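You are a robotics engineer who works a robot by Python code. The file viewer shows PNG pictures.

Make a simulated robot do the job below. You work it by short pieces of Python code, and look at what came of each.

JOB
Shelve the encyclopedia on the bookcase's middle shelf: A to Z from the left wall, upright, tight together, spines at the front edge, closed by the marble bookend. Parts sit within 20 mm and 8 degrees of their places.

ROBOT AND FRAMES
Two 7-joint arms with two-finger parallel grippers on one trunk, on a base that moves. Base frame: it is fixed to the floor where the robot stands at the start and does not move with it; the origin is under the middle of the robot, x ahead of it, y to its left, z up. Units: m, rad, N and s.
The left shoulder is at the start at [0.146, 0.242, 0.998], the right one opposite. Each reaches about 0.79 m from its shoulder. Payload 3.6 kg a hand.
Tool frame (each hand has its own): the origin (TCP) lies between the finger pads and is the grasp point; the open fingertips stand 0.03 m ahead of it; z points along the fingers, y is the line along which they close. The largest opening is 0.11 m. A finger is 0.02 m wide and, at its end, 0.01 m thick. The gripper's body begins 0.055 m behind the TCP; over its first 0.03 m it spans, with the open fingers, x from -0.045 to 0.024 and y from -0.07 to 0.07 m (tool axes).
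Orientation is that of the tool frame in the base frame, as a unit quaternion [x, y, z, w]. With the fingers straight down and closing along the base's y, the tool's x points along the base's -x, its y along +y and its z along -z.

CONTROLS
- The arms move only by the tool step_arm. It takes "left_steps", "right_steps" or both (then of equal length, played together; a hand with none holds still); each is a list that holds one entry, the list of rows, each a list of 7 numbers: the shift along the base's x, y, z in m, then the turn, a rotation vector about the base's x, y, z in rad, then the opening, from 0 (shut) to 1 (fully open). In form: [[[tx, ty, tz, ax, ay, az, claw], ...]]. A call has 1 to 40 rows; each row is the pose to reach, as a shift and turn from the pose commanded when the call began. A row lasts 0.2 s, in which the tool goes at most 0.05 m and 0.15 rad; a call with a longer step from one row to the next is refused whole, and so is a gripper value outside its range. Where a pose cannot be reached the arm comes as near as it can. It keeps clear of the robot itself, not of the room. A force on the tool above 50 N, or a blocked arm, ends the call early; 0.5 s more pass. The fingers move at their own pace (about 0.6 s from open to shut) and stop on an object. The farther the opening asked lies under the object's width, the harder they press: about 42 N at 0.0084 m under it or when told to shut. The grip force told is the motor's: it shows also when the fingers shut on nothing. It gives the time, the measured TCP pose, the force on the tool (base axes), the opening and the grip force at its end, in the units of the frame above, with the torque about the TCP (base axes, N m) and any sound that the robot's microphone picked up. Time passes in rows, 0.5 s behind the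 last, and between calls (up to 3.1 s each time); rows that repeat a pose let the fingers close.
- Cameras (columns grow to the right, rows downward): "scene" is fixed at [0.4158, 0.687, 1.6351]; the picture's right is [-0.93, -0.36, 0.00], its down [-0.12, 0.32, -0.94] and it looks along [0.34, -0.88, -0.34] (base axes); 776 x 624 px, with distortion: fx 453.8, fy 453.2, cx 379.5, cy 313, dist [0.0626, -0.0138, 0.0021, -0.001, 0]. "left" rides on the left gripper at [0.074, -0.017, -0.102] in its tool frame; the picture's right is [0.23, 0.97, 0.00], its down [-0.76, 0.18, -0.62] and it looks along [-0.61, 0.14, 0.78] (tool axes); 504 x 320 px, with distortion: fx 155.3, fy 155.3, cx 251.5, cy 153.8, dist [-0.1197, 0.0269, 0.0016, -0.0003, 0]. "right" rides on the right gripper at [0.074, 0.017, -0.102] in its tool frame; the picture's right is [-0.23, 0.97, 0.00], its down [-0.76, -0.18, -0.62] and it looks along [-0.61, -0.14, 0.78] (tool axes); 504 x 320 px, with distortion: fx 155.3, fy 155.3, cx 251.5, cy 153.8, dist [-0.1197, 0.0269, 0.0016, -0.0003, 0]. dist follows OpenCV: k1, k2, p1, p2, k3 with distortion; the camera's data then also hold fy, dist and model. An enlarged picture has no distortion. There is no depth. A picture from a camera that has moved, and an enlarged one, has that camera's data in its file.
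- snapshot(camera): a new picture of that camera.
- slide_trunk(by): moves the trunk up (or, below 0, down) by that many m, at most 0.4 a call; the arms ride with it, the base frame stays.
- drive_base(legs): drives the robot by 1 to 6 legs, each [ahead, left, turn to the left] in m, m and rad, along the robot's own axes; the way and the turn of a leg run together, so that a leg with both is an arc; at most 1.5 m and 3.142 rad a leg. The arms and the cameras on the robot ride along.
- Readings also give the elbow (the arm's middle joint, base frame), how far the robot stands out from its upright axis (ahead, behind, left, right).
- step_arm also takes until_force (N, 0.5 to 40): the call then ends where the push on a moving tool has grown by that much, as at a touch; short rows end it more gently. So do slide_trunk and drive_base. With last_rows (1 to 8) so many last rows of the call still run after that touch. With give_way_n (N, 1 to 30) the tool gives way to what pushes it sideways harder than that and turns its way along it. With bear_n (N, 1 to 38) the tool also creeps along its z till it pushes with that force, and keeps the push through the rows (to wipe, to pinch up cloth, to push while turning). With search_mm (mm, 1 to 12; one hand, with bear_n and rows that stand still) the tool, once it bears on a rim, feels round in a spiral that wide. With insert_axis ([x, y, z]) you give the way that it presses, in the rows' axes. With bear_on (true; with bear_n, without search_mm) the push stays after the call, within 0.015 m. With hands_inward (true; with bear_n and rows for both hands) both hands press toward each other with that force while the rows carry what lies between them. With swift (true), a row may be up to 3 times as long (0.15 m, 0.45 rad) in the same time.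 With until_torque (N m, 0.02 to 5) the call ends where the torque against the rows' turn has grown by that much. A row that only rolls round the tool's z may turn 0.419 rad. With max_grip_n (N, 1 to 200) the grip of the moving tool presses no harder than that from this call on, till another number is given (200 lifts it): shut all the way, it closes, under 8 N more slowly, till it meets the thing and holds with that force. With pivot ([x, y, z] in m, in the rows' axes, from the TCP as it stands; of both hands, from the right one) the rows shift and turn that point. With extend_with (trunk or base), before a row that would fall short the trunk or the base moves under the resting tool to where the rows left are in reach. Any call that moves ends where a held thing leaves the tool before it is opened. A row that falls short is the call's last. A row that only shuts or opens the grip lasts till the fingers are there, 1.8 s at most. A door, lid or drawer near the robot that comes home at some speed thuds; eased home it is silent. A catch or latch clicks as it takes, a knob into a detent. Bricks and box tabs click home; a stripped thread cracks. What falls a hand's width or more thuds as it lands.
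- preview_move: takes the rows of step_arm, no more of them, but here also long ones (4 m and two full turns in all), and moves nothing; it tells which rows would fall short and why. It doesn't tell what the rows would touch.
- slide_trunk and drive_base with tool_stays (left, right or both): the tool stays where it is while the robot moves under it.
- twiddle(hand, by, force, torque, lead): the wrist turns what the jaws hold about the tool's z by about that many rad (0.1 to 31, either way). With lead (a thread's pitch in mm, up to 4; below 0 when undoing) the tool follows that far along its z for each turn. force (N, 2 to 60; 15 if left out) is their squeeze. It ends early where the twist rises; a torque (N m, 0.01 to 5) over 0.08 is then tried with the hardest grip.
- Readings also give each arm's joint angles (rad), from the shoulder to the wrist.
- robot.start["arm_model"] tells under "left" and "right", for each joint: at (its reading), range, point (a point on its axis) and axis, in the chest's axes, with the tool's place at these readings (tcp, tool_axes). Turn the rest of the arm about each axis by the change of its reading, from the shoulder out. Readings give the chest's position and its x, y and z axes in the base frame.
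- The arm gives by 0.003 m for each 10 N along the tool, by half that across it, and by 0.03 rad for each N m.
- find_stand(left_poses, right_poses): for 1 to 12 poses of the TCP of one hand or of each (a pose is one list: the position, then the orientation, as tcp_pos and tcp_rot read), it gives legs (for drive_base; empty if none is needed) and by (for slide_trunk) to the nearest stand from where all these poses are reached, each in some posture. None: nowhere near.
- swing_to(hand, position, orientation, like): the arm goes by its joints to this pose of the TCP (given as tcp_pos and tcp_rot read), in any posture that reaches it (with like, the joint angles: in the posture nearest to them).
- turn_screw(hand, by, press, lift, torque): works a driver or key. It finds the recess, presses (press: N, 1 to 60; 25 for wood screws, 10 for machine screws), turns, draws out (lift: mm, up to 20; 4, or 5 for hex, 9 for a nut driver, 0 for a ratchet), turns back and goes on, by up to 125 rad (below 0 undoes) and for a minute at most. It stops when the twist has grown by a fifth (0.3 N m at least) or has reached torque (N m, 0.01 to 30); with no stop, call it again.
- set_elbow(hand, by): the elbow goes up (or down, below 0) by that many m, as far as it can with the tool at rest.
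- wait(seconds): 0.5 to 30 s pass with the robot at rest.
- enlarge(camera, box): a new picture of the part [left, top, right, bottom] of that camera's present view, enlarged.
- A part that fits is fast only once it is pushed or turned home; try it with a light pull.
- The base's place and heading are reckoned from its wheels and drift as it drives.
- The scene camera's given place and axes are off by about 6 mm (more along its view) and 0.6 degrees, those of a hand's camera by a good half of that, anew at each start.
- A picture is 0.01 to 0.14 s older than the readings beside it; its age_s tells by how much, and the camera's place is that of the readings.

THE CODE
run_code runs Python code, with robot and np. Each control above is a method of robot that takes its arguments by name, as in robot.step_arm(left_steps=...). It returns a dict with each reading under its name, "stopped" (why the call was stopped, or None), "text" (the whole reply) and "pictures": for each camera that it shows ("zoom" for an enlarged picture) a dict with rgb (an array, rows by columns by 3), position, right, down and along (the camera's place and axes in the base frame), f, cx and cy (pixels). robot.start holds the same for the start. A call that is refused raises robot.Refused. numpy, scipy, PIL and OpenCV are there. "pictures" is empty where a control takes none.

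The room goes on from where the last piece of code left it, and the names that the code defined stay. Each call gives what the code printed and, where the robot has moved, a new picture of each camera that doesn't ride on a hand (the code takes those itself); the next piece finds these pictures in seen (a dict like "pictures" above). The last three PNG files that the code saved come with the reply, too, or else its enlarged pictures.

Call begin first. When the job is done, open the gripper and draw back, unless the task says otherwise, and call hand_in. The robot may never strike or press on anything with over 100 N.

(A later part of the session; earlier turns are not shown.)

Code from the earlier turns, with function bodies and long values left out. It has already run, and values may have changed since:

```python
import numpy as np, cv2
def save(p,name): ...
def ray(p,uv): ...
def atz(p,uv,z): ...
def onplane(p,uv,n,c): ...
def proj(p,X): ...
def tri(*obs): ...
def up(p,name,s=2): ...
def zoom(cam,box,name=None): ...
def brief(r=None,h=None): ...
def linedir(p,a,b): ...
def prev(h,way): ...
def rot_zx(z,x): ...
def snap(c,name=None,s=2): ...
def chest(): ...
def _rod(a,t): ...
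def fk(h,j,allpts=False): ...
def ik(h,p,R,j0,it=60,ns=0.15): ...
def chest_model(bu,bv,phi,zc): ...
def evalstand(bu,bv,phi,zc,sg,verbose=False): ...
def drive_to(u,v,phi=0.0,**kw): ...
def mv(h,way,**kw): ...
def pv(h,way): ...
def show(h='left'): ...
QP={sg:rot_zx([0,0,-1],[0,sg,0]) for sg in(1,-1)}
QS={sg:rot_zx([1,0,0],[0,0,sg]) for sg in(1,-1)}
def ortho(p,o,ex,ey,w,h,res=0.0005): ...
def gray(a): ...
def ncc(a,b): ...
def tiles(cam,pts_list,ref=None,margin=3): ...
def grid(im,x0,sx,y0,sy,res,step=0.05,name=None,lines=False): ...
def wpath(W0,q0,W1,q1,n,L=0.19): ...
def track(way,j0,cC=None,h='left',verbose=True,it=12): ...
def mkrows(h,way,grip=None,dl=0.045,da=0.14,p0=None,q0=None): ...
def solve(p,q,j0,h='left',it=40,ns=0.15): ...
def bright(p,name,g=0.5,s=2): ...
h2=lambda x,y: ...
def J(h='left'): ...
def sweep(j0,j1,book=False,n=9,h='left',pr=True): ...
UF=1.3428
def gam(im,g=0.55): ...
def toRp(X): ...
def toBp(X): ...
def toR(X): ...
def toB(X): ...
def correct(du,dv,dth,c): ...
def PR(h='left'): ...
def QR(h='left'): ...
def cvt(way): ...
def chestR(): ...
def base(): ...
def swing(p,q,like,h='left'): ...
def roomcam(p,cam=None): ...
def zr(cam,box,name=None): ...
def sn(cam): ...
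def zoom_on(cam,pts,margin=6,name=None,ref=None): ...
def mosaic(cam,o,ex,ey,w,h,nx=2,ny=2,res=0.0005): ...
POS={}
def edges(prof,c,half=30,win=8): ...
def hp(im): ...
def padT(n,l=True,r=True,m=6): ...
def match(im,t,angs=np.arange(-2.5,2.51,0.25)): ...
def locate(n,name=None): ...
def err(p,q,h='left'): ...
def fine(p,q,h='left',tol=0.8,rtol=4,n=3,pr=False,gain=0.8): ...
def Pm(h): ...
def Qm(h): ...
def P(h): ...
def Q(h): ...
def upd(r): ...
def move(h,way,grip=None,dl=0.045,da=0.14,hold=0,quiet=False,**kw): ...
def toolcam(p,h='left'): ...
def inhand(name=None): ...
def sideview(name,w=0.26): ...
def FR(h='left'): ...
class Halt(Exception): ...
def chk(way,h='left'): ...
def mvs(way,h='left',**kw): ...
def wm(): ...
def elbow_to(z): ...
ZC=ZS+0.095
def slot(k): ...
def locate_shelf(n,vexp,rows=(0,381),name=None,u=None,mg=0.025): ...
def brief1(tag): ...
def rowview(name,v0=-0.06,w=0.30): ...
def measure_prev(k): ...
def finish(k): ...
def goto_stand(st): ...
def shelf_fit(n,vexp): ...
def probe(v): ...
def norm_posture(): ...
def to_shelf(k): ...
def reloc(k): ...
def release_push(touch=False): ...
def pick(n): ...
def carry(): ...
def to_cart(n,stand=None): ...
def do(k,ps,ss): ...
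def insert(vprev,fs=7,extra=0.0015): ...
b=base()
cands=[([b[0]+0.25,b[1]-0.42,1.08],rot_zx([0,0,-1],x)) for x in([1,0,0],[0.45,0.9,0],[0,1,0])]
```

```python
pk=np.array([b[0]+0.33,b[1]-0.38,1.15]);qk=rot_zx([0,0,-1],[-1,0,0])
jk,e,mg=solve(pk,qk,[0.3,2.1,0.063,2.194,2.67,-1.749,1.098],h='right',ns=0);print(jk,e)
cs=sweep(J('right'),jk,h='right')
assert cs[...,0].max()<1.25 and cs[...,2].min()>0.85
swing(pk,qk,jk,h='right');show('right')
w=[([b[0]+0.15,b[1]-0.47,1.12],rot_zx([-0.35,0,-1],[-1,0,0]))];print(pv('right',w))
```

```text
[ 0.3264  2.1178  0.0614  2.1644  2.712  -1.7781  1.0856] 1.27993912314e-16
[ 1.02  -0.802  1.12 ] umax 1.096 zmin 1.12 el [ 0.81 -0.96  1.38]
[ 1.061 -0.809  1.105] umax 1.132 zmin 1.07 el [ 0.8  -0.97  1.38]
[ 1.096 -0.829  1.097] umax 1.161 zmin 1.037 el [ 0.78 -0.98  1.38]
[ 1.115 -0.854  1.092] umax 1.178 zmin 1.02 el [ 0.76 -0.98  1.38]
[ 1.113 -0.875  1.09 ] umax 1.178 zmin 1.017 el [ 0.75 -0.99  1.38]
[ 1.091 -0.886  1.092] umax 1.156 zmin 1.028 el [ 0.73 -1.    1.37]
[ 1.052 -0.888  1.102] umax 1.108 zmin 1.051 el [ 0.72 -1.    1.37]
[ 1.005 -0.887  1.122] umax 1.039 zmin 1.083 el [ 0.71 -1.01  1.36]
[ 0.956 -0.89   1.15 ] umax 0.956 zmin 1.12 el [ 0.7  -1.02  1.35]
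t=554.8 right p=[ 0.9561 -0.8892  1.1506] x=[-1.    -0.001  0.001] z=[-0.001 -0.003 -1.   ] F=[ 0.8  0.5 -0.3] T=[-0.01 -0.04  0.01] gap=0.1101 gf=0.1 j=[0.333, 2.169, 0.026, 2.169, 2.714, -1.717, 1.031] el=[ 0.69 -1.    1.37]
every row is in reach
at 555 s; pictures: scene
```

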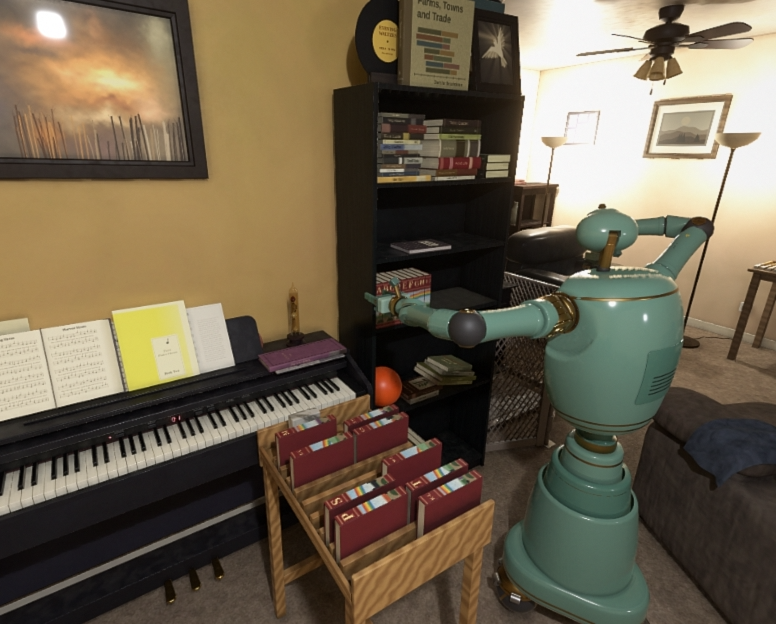

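```python
mvs(w,h='right',hold=1);show('right')
R3=sn('right');bright(R3,'a.png',0.8)
im=ortho(R3,[0.0,-0.3,0.08],[1,0,0],[0,-1,0],1.4,1.2,0.002)
cv2.circle(im,(int(b[0]/0.002),int((-0.3-b[1])/0.002)),4,(255,0,0),-1)
grid(gam(im,0.8),0,1,-0.3,-1,0.002,step=0.1,name='b.png');
```

```text
t=556.3 right p=[ 0.7763 -0.9799  1.1201] x=[-0.944  0.     0.329] z=[-0.329  0.001 -0.944] F=[-0.2  1.1  0.7] T=[0.01 0.02 0.01] gap=0.1101 gf=0.0 j=[0.956, 2.412, -0.808, 2.323, 2.815, -2.056, 0.757] el=[ 0.55 -0.97  1.35]
at 556 s; pictures: scene, a.png, b.png
```

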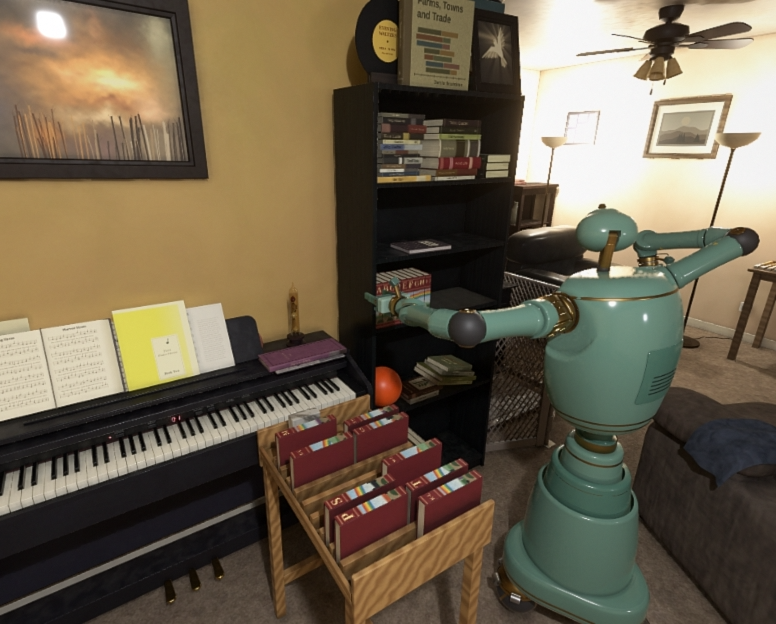

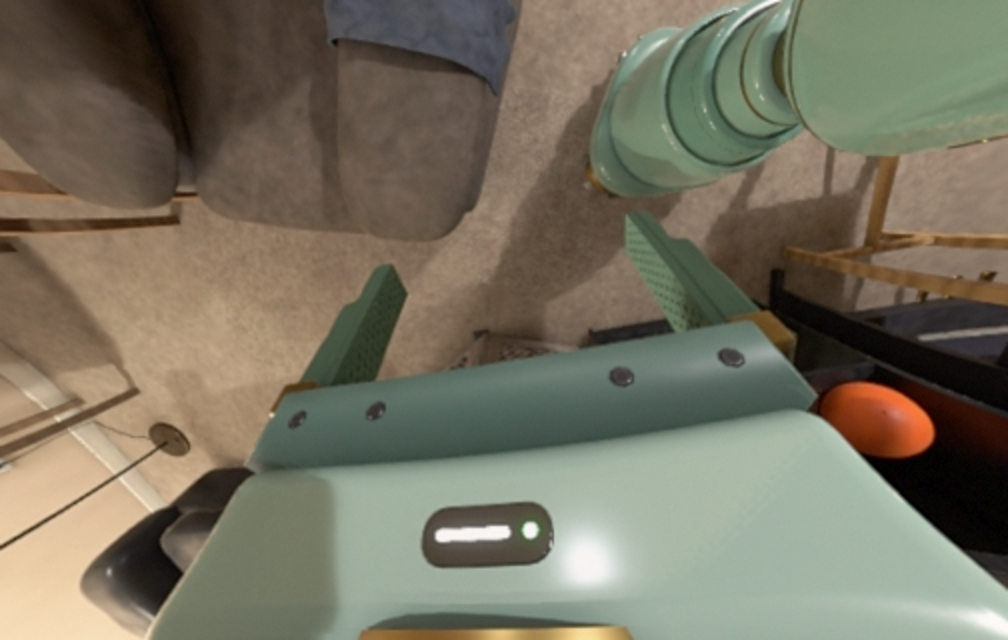

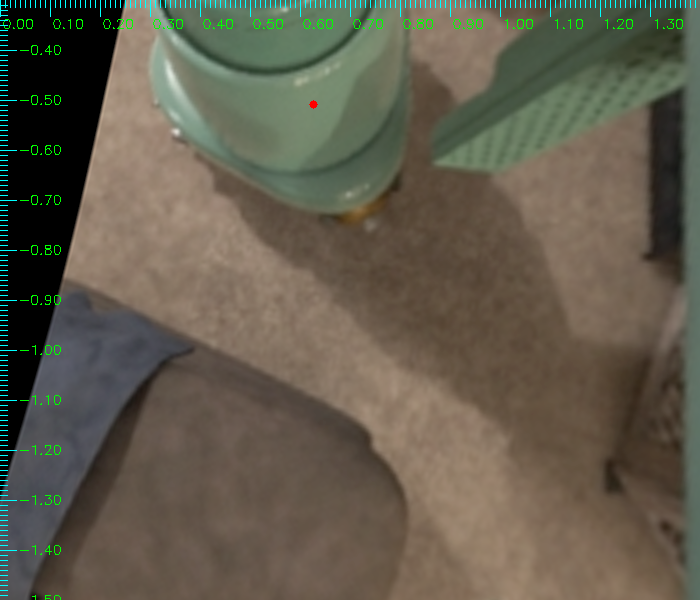

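```python
mvs([(pk,qk)],h='right')
def to_cart(n,stand=None):
    u,v=POS[n];p=PR();W=wm()
    if np.linalg.norm(p-W-[0.19,0,0])>0.03:
        way=[([min(p[0],1.18),p[1],1.08],QS[1],0.55),(W+[0.19,0,0],QS[1])]
        chk(way);mvs(way)
    goto_stand(stand);W=PR()-[0.19,0,0]
    way2=wpath(W,QS[1],[u,max(v,base()[1]+0.625),1.22],QP[1],6)+[([u,v+0.005,0.97],QP[1])]
    chk(way2+[([u,v,0.835],QP[1]),([u,v,1.0],QP[1])])
    mvs(way2,hold=2)
do(9,(0.62,-0.585),None)
```

```text
base [ 0.6163 -0.5825  0.0007]
K-L: score 0.73 off [ 0.5 -5.6] mm, 0.31 deg
 lifted: F [ 0.1 -0.7 -5. ] gap 0.0298 j [ 0.298  2.29  -1.833  1.468 -0.188  0.951 -0.457]
 reloc du=2.6 dv=0.4 u: [1.3422, 1.3378, 1.3377]
 prev I-J: score 0.77 v=-0.3556 (slot -0.3535) z=1.0479 roll=0.13
 down True: p=[ 1.3048 -0.3874  1.0435] F=[ 0.3  0.1 -1.4] T=[-0.07  0.17 -0.08]
 left False: p=[ 1.3061 -0.3841  1.0449] F=[-1.  -6.7  0. ] T=[ 0.05  0.21 -0.24]
Traceback (most recent call last):
  File "code60", line 12, in <module>
    do(9,(0.62,-0.585),None)
    ~~^^^^^^^^^^^^^^^^^^^^^^
  File "code54", line 56, in do
    insert(measure_prev(k));release_push(True);finish(k)
    ~~~~~~^^^^^^^^^^^^^^^^^
  File "code55", line 11, in insert
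    if not r['stopped']: raise Halt('no side contact')
                         ^^^^^^^^^^^^^^^^^^^^^^^^^^^^^
Halt: no side contact
at 594 s; pictures: scene, loc.png, prev.png
```

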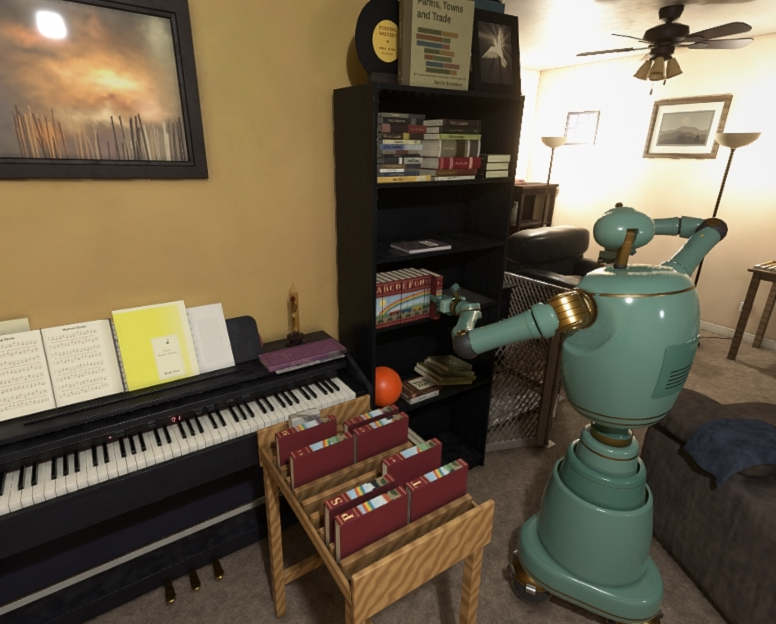

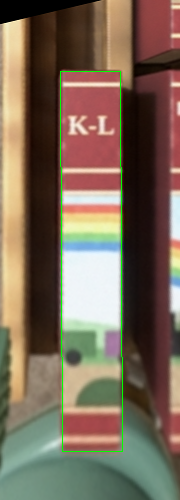

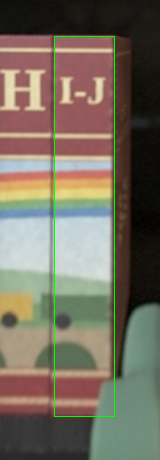

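```python
upd(robot.wait(seconds=0.5));brief1('now')
def insert(vprev,fs=7):
    v=vprev-0.030;zh=ZC+0.005;ui=UF-0.036
    mvs([([1.192,v-0.0045,zh],QS[1])],dl=0.02,hold=1)
    if np.abs(err([1.192,v-0.0045,zh],QS[1])[0]).max()>1.2: mvs([([1.192,v-0.0045,zh],QS[1])],hold=1)
    mvs([([ui,v-0.0045,zh],QS[1])],dl=0.005,until_force=5)
    r=mv('left',[([ui,v-0.002,ZC+0.002],QS[1],None,0.005),([ui,v-0.002,ZC-0.005],QS[1])],dl=0.0007,until_force=3,quiet=True);brief1('down '+str(bool(r['stopped'])))
    if not r['stopped'] and FR()[2]<-3.5: raise Halt('no shelf contact')
    p=PR()
    r=mv('left',[([p[0],v+0.007,p[2]],None)],dl=0.0005,until_force=fs,quiet=True);brief1('left '+str(bool(r['stopped'])))
    if not r['stopped'] and FR()[1]>-3.5: raise Halt('no side contact')
    for i in range(3):
        if FR()[1]<-7.5: break
        mvs([(PR()+[0,0.001,0],None)],dl=0.0005,hold=3)
    brief1('press')
    return PR()
release_push(True);finish(9)
```

```text
now: p=[ 1.3061 -0.3841  1.0449] F=[-1.  -6.1 -1.1] T=[ 0.05  0.16 -0.25]
 edge at 1.3466
 pushed: p=[ 1.3126 -0.3846  1.0008] F=[-2.8 -0.9  1.5] T=[ 0.01 -0.07  0.01]
 now [('G', -0.291), ('H', -0.3222), ('I-J', -0.3534), ('K-L', -0.386)]
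at 614 s; pictures: scene, row.png
```

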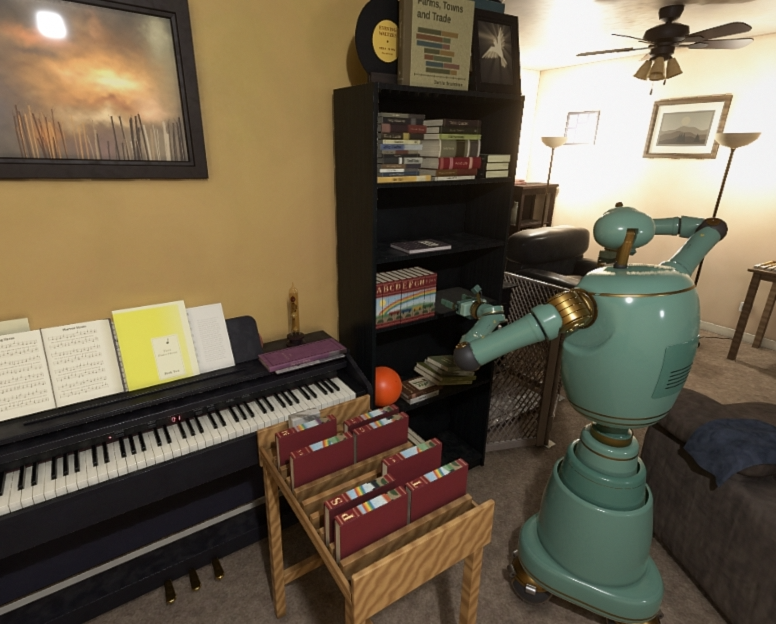

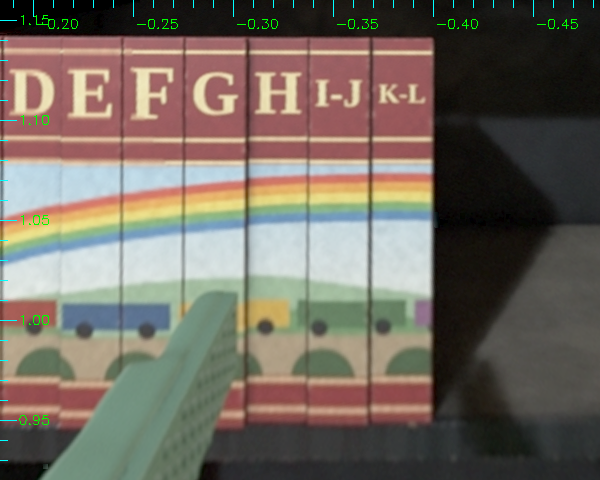

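```python
def wm():
    b=base();return np.array([min(b[0]+0.345,1.0),b[1]+0.512,1.16])
def to_cart(n,stand=None):
    u,v=POS[n];p=PR();W=wm()
    if stand is not None: W[0]-=max(0,stand[0]-base()[0])*0.5
    if np.linalg.norm(p-W-[0.19,0,0])>0.03:
        way=[([min(p[0],1.18),p[1],1.08],QS[1],0.55),(W+[0.19,0,0],QS[1])]
        chk(way);mvs(way)
    goto_stand(stand);W=PR()-[0.19,0,0]
    way2=wpath(W,QS[1],[u,max(v,base()[1]+0.625),1.22],QP[1],6)+[([u,v+0.005,0.97],QP[1])]
    chk(way2+[([u,v,0.835],QP[1]),([u,v,1.0],QP[1])])
    mvs(way2,hold=2)
do(10,(0.74,-0.385),(0.62,-0.575))
```

```text
base [ 0.7398 -0.3858 -0.0033]
M: score 0.87 off [-2. -2.] mm, -0.13 deg
 lifted: F [-0.8 -0.4 -5.2] gap 0.0298 j [-0.536  2.304 -0.901  1.155 -0.148  1.141  0.031]
 base [ 0.6203 -0.5757 -0.0083]
 reloc du=4.7 dv=3.5 u: [1.3371, 1.3392, 1.3349]
 prev K-L: score 0.79 v=-0.3857 (slot -0.3835) z=1.0455 roll=-0.16
 down True: p=[ 1.3066 -0.417   1.0442] F=[ 0.1  0.1 -3.3] T=[-0.04  0.28 -0.02]
 left False: p=[ 1.3059 -0.4127  1.0436] F=[-1.  -5.6 -3.1] T=[ 0.01  0.3  -0.47]
 press: p=[ 1.3059 -0.4117  1.0436] F=[ 0.7 -8.9 -3.6] T=[ 0.01  0.23 -0.35]
 edge at 1.3455
 pushed: p=[ 1.3121 -0.4122  1.0015] F=[-3.1  0.6  1.9] T=[-0.02 -0.07  0.04]
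 now [('H', -0.3224), ('I-J', -0.3529), ('K-L', -0.3834), ('M', -0.414)]
at 679 s; pictures: scene, loc.png, prev.png, row.png
```

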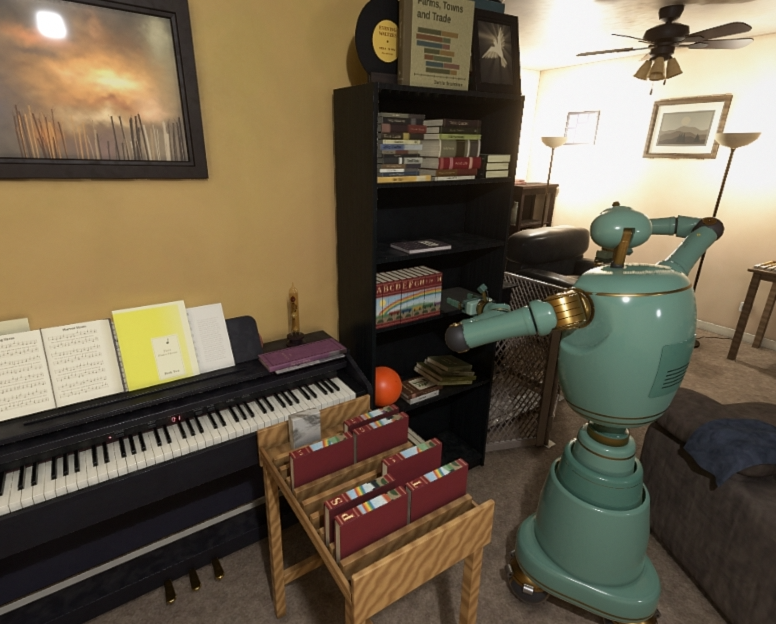

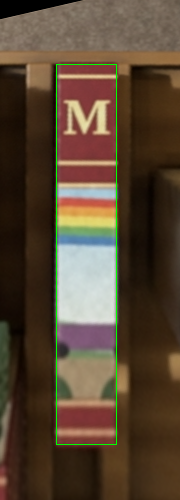

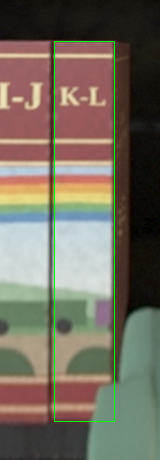

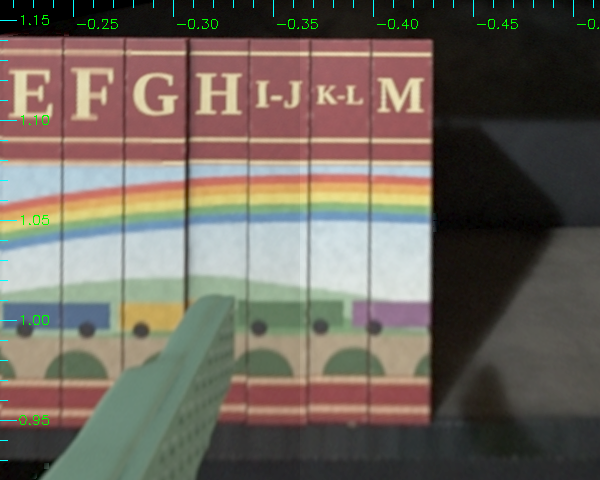

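```python
do(11,(0.66,-0.50),(0.62,-0.60))
do(12,(0.62,-0.40),(0.62,-0.63))
```

```text
base [ 0.6557 -0.5035  0.0047]
N-O: score 0.86 off [-0.3 -0.2] mm, -0.10 deg
 lifted: F [ 0.5  0.4 -5.6] gap 0.0295 j [ 0.154  2.04  -0.6    1.524  2.496 -1.267 -1.569]
 base [ 0.6198 -0.5972  0.0027]
 reloc du=1.1 dv=-0.9 u: [1.341, 1.3395, 1.3416]
 prev M: score 0.85 v=-0.4138 (slot -0.4135) z=1.0454 roll=0.35
 down True: p=[ 1.3065 -0.4453  1.0449] F=[ 0.7 -0.4 -0.6] T=[-0.03  0.19 -0.03]
 left True: p=[ 1.3054 -0.444   1.0458] F=[ 0.8 -3.4  0.4] T=[ 0.11  0.2  -0.14]
 press: p=[ 1.3053 -0.4427  1.0457] F=[ 1.  -8.2 -1. ] T=[ 0.15  0.13 -0.29]
 edge at 1.3433
 pushed: p=[ 1.3131 -0.4434  1.0014] F=[-3.7 -0.1  1.6] T=[-0.06 -0.13 -0.03]
 now [('I-J', -0.3529), ('K-L', -0.3832), ('M', -0.413), ('N-O', -0.4444)]
 base [ 0.6242 -0.4011 -0.0023]
P: score 0.85 off [ 2.1 -3. ] mm, -0.19 deg
 lifted: F [ 0.5 -0.1 -5. ] gap 0.0295 j [ 0.038  2.241 -1.677  1.405 -0.016  1.009 -0.506]
 base [ 0.6183 -0.6282 -0.0053]
 reloc du=-0.2 dv=3.4 u: [1.343, 1.3422, 1.3409]
 prev N-O: score 0.83 v=-0.4441 (slot -0.4435) z=1.0451 roll=-0.11
 down True: p=[ 1.3067 -0.4758  1.0457] F=[ 0.3 -0.2 -3. ] T=[-0.06  0.26 -0.03]
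 left True: p=[ 1.3064 -0.4743  1.0452] F=[ 0.1 -2.8 -3.4] T=[-0.11  0.23 -0.09]
 press: p=[ 1.3064 -0.4731  1.0453] F=[ 0.7 -6.7 -1.1] T=[-0.13  0.27 -0.21]
 edge at 1.3432
 pushed: p=[ 1.3129 -0.4733  1.001 ] F=[-2.   0.3  1.1] T=[-0.01 -0.04 -0.01]
 now [('K-L', -0.3847), ('M', -0.4144), ('N-O', -0.445), ('P', -0.4764)]
at 802 s; pictures: scene, loc.png, prev.png, row.png
```

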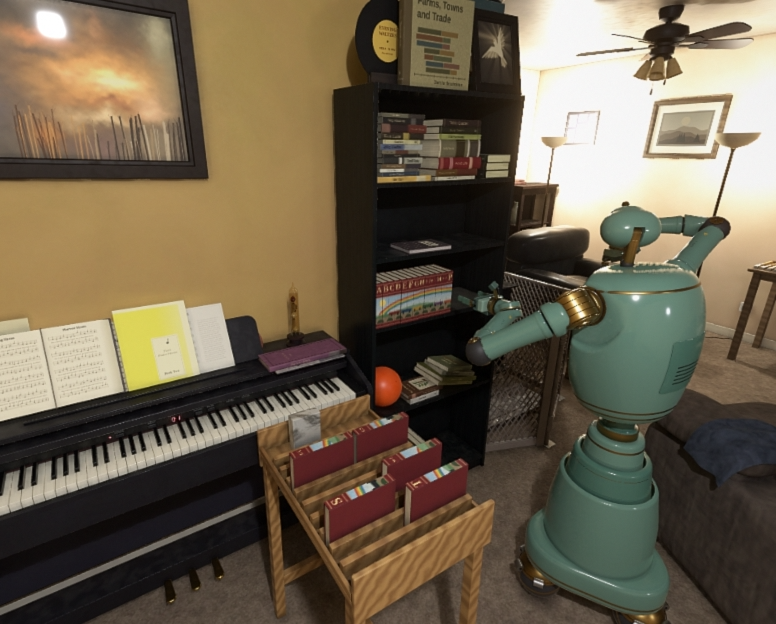

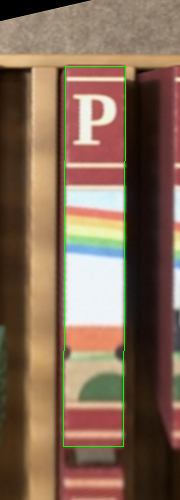

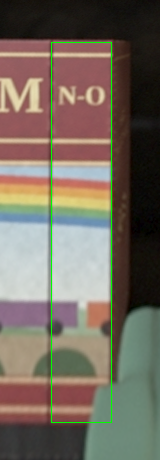

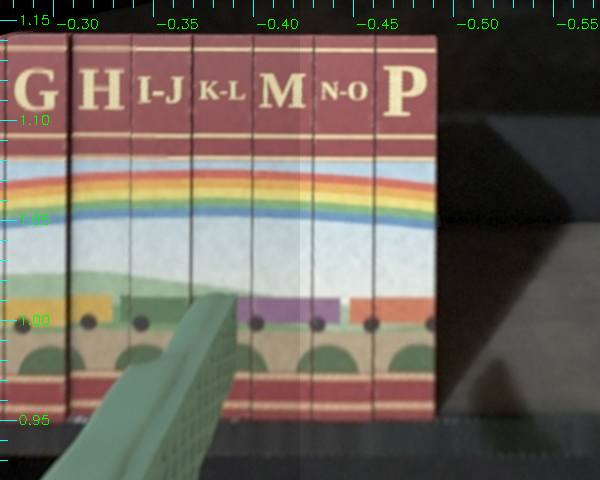

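```python
do(13,(0.62,-0.53),(0.62,-0.65))
do(14,(0.62,-0.40),(0.62,-0.67))
```

```text
base [ 0.6218 -0.5303  0.0027]
Q-R: score 0.86 off [ 2.9 -1.1] mm, -0.45 deg
 lifted: F [-0.8 -0.6 -5.1] gap 0.0297 j [-0.429  2.447 -0.871  1.431 -0.161  0.981  0.187]
 base [ 0.6209 -0.6542  0.0047]
 reloc du=0.7 dv=0.7 u: [1.3411, 1.3416, 1.3407]
 prev P: score 0.85 v=-0.4745 (slot -0.4735) z=1.0461 roll=0.13
 down True: p=[ 1.3075 -0.507   1.0454] F=[-0.4 -0.2 -2.9] T=[-0.03  0.29  0.  ]
 left True: p=[ 1.3065 -0.5041  1.0455] F=[ 0.3 -2.3 -0.5] T=[ 0.02  0.19 -0.32]
 press: p=[ 1.3064 -0.5028  1.0455] F=[ 1.  -8.8 -0.5] T=[ 0.03  0.14 -0.33]
 edge at 1.3414
 pushed: p=[ 1.313  -0.5028  1.0015] F=[-2.1 -0.7  1.5] T=[-0.02 -0.01 -0.02]
 now [('M', -0.4126), ('N-O', -0.4427), ('P', -0.4728), ('Q-R', -0.504)]
 base [ 0.6203 -0.3947  0.0037]
S: score 0.77 off [ 4.3 -0.1] mm, -0.43 deg
 lifted: F [-0.2  0.6 -4.9] gap 0.03 j [-0.058  2.276 -1.475  1.414 -0.091  1.002 -0.325]
 base [ 0.6155 -0.6687 -0.0043]
 reloc du=-2.5 dv=-0.4 u: [1.3446, 1.3439, 1.3443]
 prev Q-R: score 0.85 v=-0.5047 (slot -0.5035) z=1.0453 roll=-0.12
 down True: p=[ 1.3064 -0.5372  1.0448] F=[ 0.8 -1.  -3.4] T=[ 0.07  0.27 -0.1 ]
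 left True: p=[ 1.3066 -0.534   1.0438] F=[-0.9 -2.7 -4.9] T=[ 0.17  0.23 -0.29]
 press: p=[ 1.3068 -0.5329  1.0437] F=[ 1.1 -7.1 -3.2] T=[ 0.32  0.33 -0.43]
 edge at 1.3416
 pushed: p=[ 1.3127 -0.5334  1.0016] F=[-2.2 -0.6  0.6] T=[-0.01 -0.01 -0.04]
 now [('N-O', -0.4439), ('P', -0.4741), ('Q-R', -0.5044), ('S', -0.5356)]
at 928 s; pictures: scene, loc.png, prev.png, row.png
```

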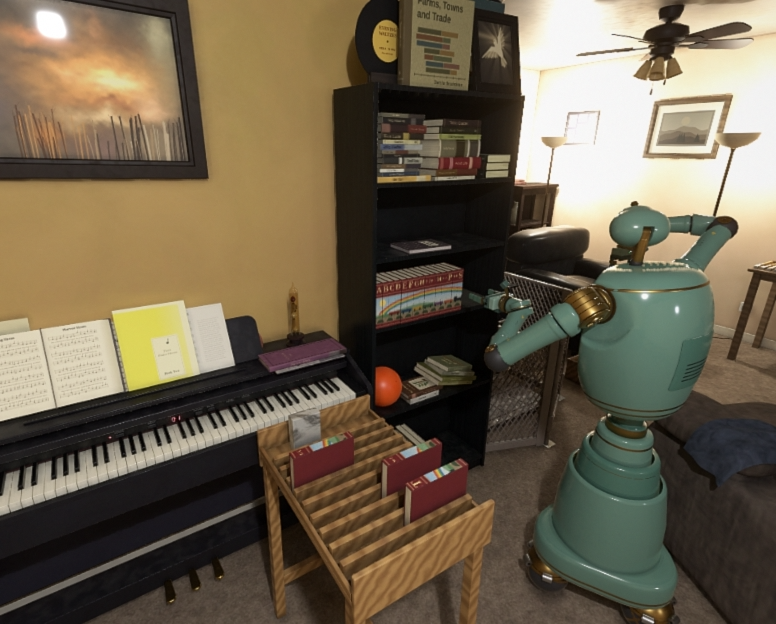

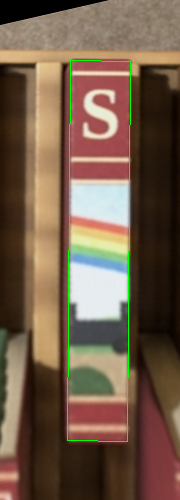

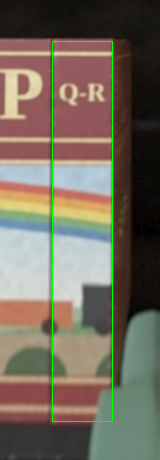

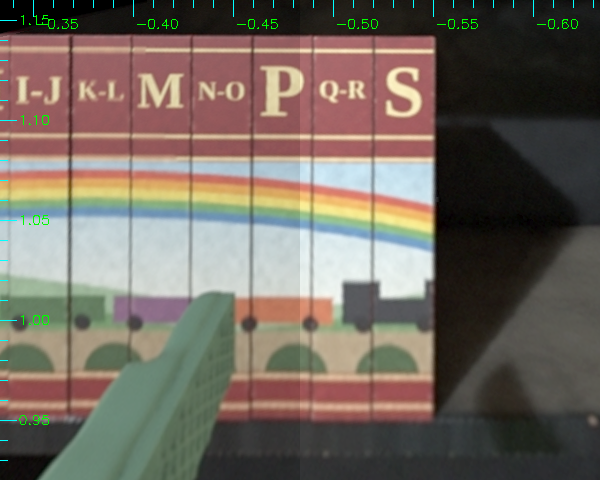

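```python
mvs([(None,None,0.0)],hold=2,max_grip_n=25)
ua=probe(-0.60);ub=probe(-0.32);dth=(ub-ua)/0.28;print(ua,ub,dth)
dth=float(np.clip(0.5*dth+0.5*0.005,-0.01,0.01))
correct(UF-ua,0,dth,[UF,-0.6])
mvs([([1.2,-0.36,1.06],QS[1],0.55)],max_grip_n=200)
do(15,(0.62,-0.59),(0.62,-0.69))
```

```text
1.3414769579979322 1.3437381544292684 0.008075701540486264
 base [ 0.6206 -0.5917  0.0002]
T: score 0.79 off [ 1.8 -4.6] mm, 0.23 deg
 lifted: F [-0.9 -1.  -5.2] gap 0.0299 j [ 0.204  2.29  -1.669  1.47  -0.229  0.958 -0.332]
 base [ 0.6219 -0.6915 -0.0028]
 reloc du=-0.8 dv=1.5 u: [1.3422, 1.3431, 1.3425]
 prev S: score 0.81 v=-0.5344 (slot -0.5335) z=1.0465 roll=0.20
 down True: p=[ 1.3068 -0.5661  1.0456] F=[ 0.7  0.7 -4.4] T=[0.02 0.25 0.08]
 left True: p=[ 1.3065 -0.564   1.0445] F=[ 0.2 -2.  -2.3] T=[-0.04  0.34 -0.1 ]
 press: p=[ 1.3067 -0.5627  1.0446] F=[ 1.5 -7.4 -1.6] T=[-0.08  0.33 -0.24]
 edge at 1.3427
 pushed: p=[ 1.3131 -0.5634  1.0012] F=[-2.7  0.6  1.5] T=[0.   0.03 0.  ]
 now [('P', -0.4729), ('Q-R', -0.5033), ('S', -0.5337), ('T', -0.5655)]
at 1009 s; pictures: scene, loc.png, prev.png, row.png
```

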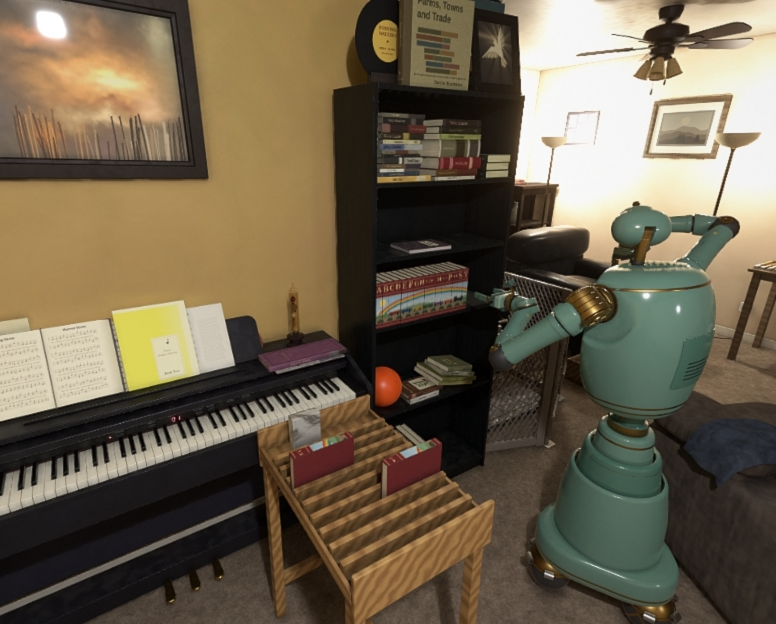

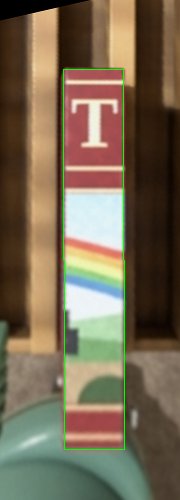

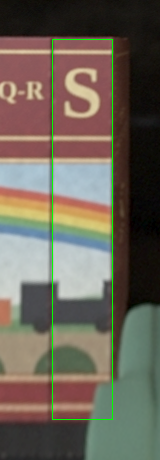

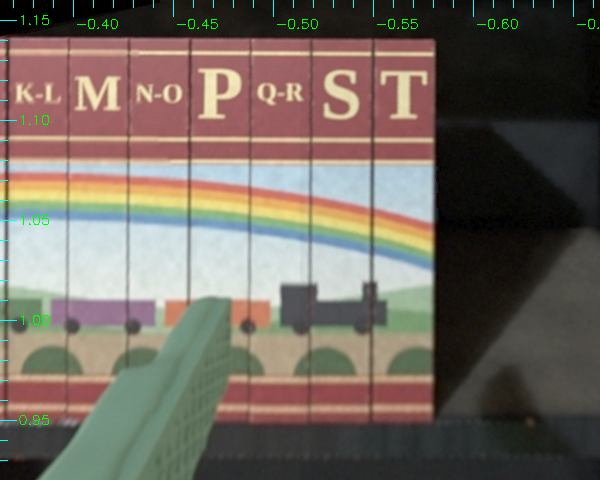

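```python
do(16,(0.67,-0.39),(0.62,-0.70))
do(17,(0.62,-0.59),(0.62,-0.715))
```

```text
base [ 0.6682 -0.3833 -0.0028]
U-V: score 0.83 off [ 1.9 -0.1] mm, -0.25 deg
 lifted: F [-0.1  0.1 -5. ] gap 0.0298 j [-0.442  2.342 -1.035  1.264 -0.079  1.108 -0.059]
 base [ 0.6214 -0.7048 -0.0018]
 reloc du=-3.3 dv=2.2 u: [1.3447, 1.3449, 1.3457]
 prev T: score 0.77 v=-0.5651 (slot -0.5635) z=1.0453 roll=0.18
 down True: p=[ 1.3071 -0.5959  1.0461] F=[-0.6  0.1 -3.7] T=[-0.02  0.14 -0.1 ]
 left True: p=[ 1.3063 -0.5943  1.0462] F=[ 0.2 -2.5 -2.2] T=[-0.01  0.14 -0.29]
 press: p=[ 1.3063 -0.593   1.0462] F=[ 0.8 -7.3 -2.5] T=[-0.01  0.07 -0.29]
 edge at 1.3437
 pushed: p=[ 1.3127 -0.5931  1.0013] F=[-2.6  0.6  1.2] T=[-0.03 -0.03  0.04]
 now [('Q-R', -0.5023), ('S', -0.5326), ('T', -0.5632), ('U-V', -0.5949)]
 base [ 0.6211 -0.5853  0.0022]
W-Z: score 0.82 off [ 2.1 -1. ] mm, -0.19 deg
 lifted: F [ 1.2 -0.2 -5.7] gap 0.0297 j [-0.274  2.334 -1.363  1.438  0.087  1.026 -0.367]
 base [ 0.6206 -0.7175  0.0052]
 reloc du=1.2 dv=-0.7 u: [1.3405, 1.3406, 1.3406]
 prev U-V: score 0.83 v=-0.5949 (slot -0.5935) z=1.0456 roll=0.28
 down True: p=[ 1.3065 -0.6263  1.0468] F=[ 1.2 -0.9 -3.4] T=[-0.09  0.27 -0.02]
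 left True: p=[ 1.3069 -0.6252  1.0453] F=[ 0.3 -3.3 -4.9] T=[-0.04  0.35 -0.14]
 press: p=[ 1.3069 -0.6239  1.0453] F=[ 1.1 -6.7 -4.1] T=[-0.06  0.33 -0.28]
 edge at 1.3445
 pushed: p=[ 1.3129 -0.6243  1.0012] F=[-1.4 -0.1  1.3] T=[-0.02 -0.05 -0.01]
 now [('S', -0.5336), ('T', -0.5641), ('U-V', -0.5946), ('W-Z', -0.626)]
at 1137 s; pictures: scene, loc.png, prev.png, row.png
```

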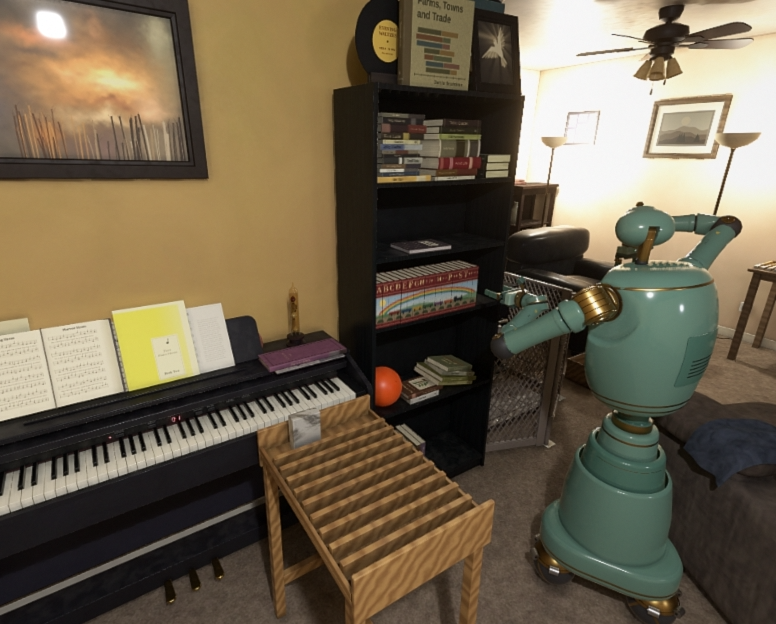

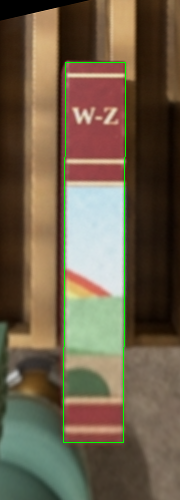

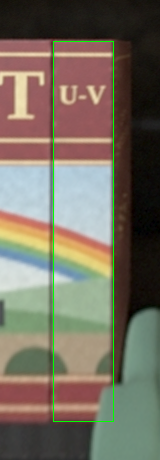

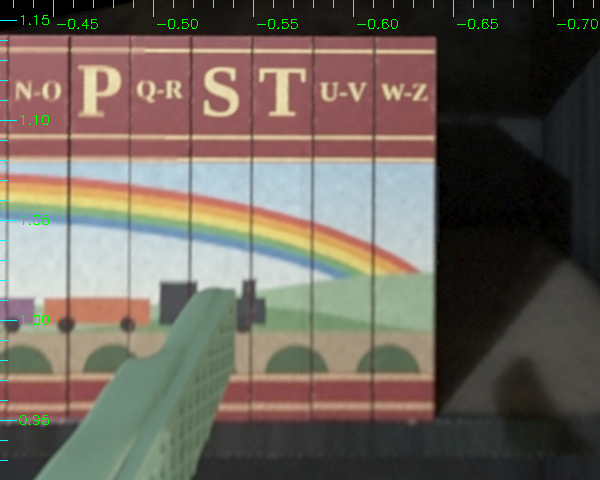

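```python
zb=zoom('scene',[265,392,345,462],'a.png')
M6,T6=mosaic('left',[UF,-0.50,1.2],[0,-1,0],[0,0,-1],0.42,0.29,3,1)
grid(gam(M6,0.55),-0.50,-1,1.2,-1,0.0005,name='b.png');
zoom('scene',[365,240,510,345],'c.png');
```

```text
at 1137 s; pictures: a.png, b.png, c.png
```

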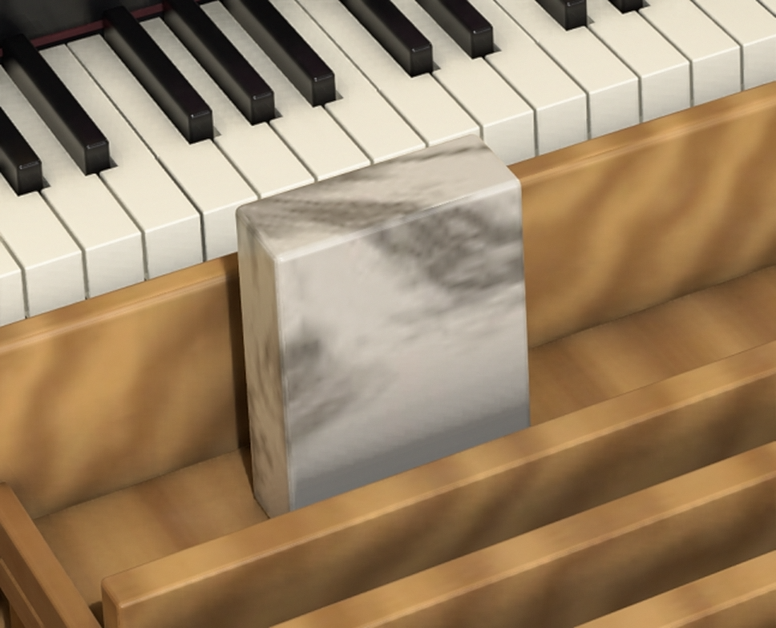

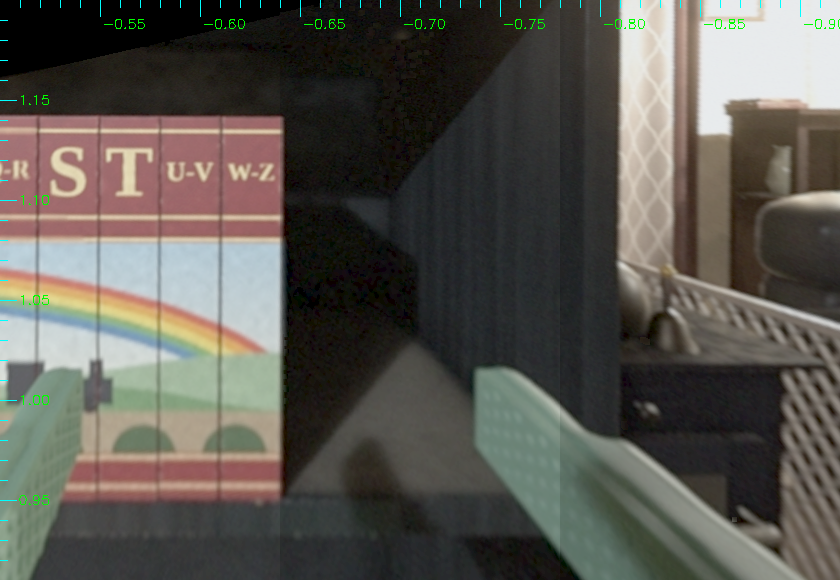

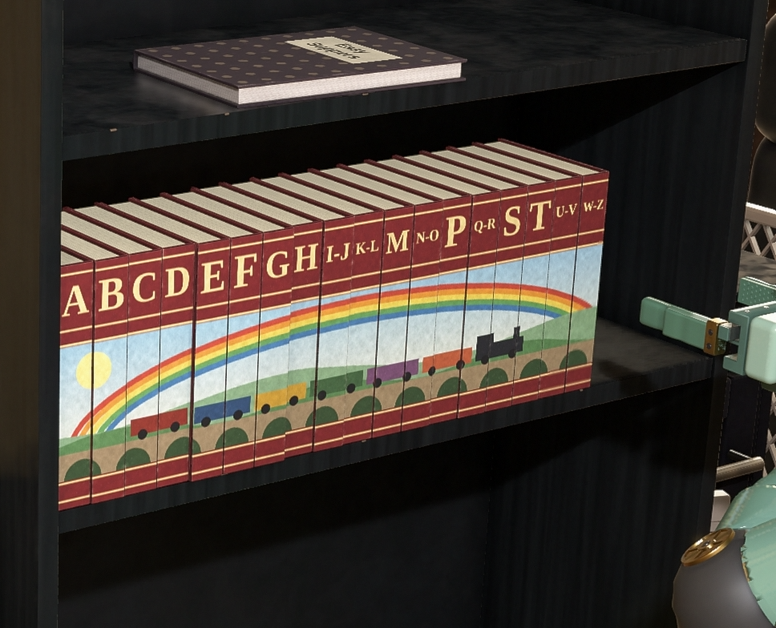

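```python
p=PR();W=wm();W[0]-=0.08
way=[([1.18,p[1],1.08],QS[1],1.0),(W+[0.19,0,0],QS[1])];chk(way);mvs(way)
goto_stand((0.79,-0.385));W=PR()-[0.19,0,0];print(W)
way2=wpath(W,QS[1],[1.08,0.28,1.2],QP[1],6)+[([1.11,0.31,0.95],QP[1])]
chk(way2);mvs(way2,hold=2);show()
BB=[[u,v,z] for u in(1.06,1.19) for v in(0.24,0.39) for z in(0.70,0.83)]
B1=zoom_on('left',BB,2);up(B1,'a.png')
way=[([1.02,0.22,0.95],QP[1])];chk(way);mvs(way,hold=2);show()
B2=zoom_on('left',BB,2);up(B2,'b.png')
way=[([1.06,0.34,0.95],QP[1])];chk(way);mvs(way,hold=2);show()
B3=zoom_on('left',BB,2);up(B3,'c.png')
```

```text
base [ 0.7947 -0.3877 -0.0018]
[1.0602 0.1253 1.1591]
t=1147.5 left p=[1.1095 0.3094 0.9502] x=[ 0.     1.    -0.001] z=[ 0.001 -0.001 -1.   ] F=[ 0.5  0.  -0.3] T=[-0.02  0.05  0.  ] gap=0.1101 gf=0.0 j=[-0.555, 2.309, -0.806, 1.299, -0.14, 0.949, 0.162] el=[1.02 0.1  1.32]
t=1148.7 left p=[1.0193 0.2165 0.9482] x=[0.    1.    0.002] z=[ 0.     0.002 -1.   ] F=[-0.7 -0.2 -0.3] T=[-0.   -0.03 -0.01] gap=0.1101 gf=0.1 j=[-0.237, 2.456, -1.054, 1.915, -0.052, 0.522, 0.188] el=[0.98 0.07 1.38]
t=1150.1 left p=[1.0601 0.3431 0.9517] x=[0.    1.    0.002] z=[-0.001  0.002 -1.   ] F=[ 1.2  0.4 -0.1] T=[-0.01 -0.01  0.  ] gap=0.1101 gf=0.1 j=[-0.45, 2.206, -0.911, 1.229, -0.218, 0.993, 0.079] el=[0.99 0.12 1.31]
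at 1150 s; pictures: scene, a.png, b.png, c.png
```

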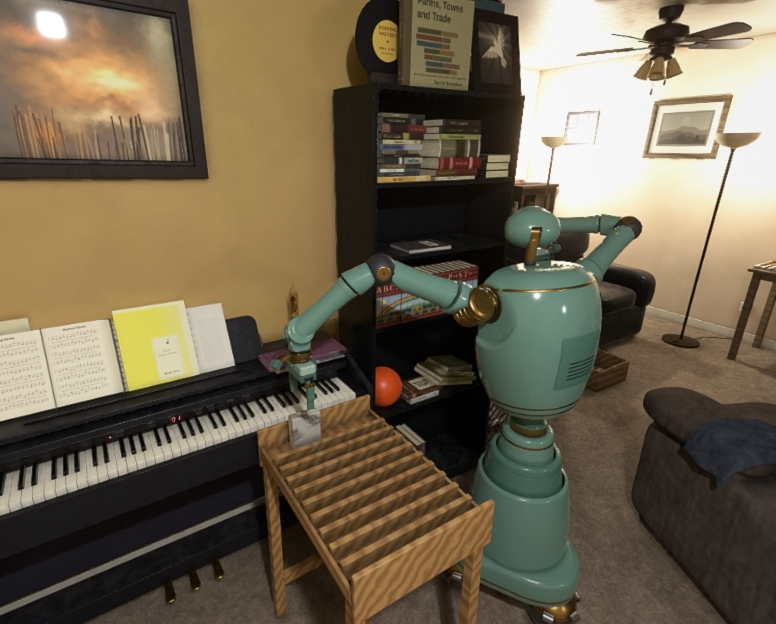

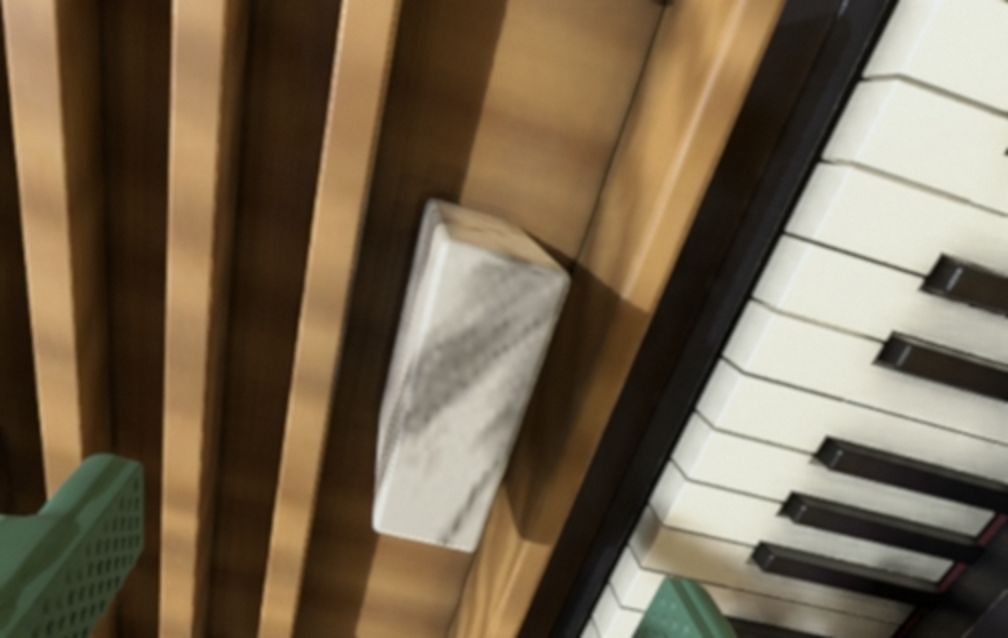

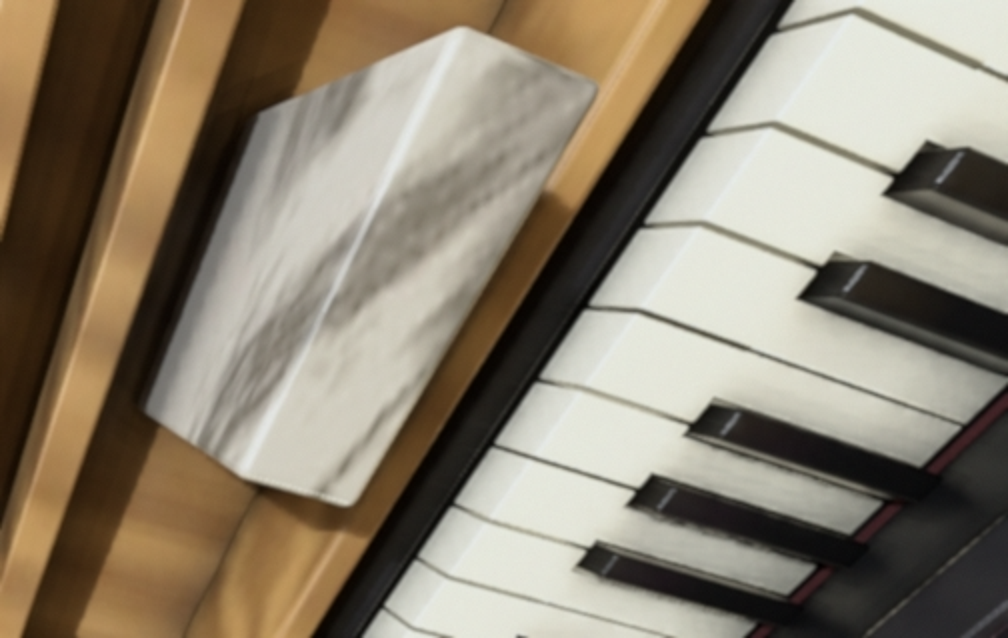

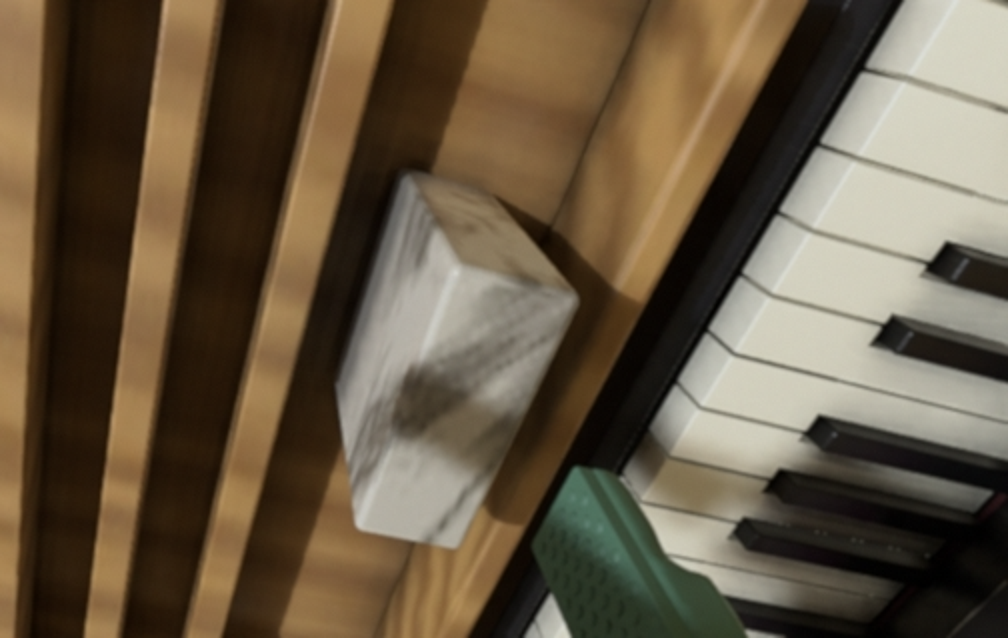

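```python
C_={'near+v':[(440,224),(463,25),(459,265)],'far+v':[(572,273),(601,87),(580,296)],'far-v':[(474,553),(349,508),(455,550)],'near-v':[(374,529),(242,477),(358,528)],'bot near+v':[(428,198),(254,115),(406,169)]}
BC={}
for n,uv in C_.items():
    X,e=tri(*[(B,h2(*q)) for B,q in zip((B1,B2,B3),uv)]);BC[n]=X;print(n,X,e)
print(tri((B2,h2(141,409)),(B3,h2(333,385))))
zt=np.mean([BC[n][2] for n in list(C_)[:4]])
grid(ortho(B1,[1.07,0.39,zt],[1,0,0],[0,-1,0],0.12,0.15,0.00025),1.07,1,0.39,-1,0.00025,name='a.png');
un=(BC['near+v'][0]+BC['near-v'][0])/2
grid(ortho(B2,[un,0.39,0.85],[0,-1,0],[0,0,-1],0.15,0.17,0.00025),0.39,-1,0.85,-1,0.00025,name='b.png');
```

```text
near+v [1.1083 0.3585 0.8274] [0.0032, 0.0025, 0.0008]
far+v [1.1477 0.3569 0.8242] [0.0009, 0.0012, 0.0003]
far-v [1.1455 0.2625 0.8254] [0.0003, 0.001, 0.0007]
near-v [1.108  0.2638 0.8259] [0.0014, 0.0018, 0.0009]
bot near+v [1.1084 0.3577 0.708 ] [0.0017, 0.0012, 0.0013]
(array([1.1064, 0.2638, 0.7108]), [0.001, 0.001])
at 1150 s; pictures: a.png, b.png
```

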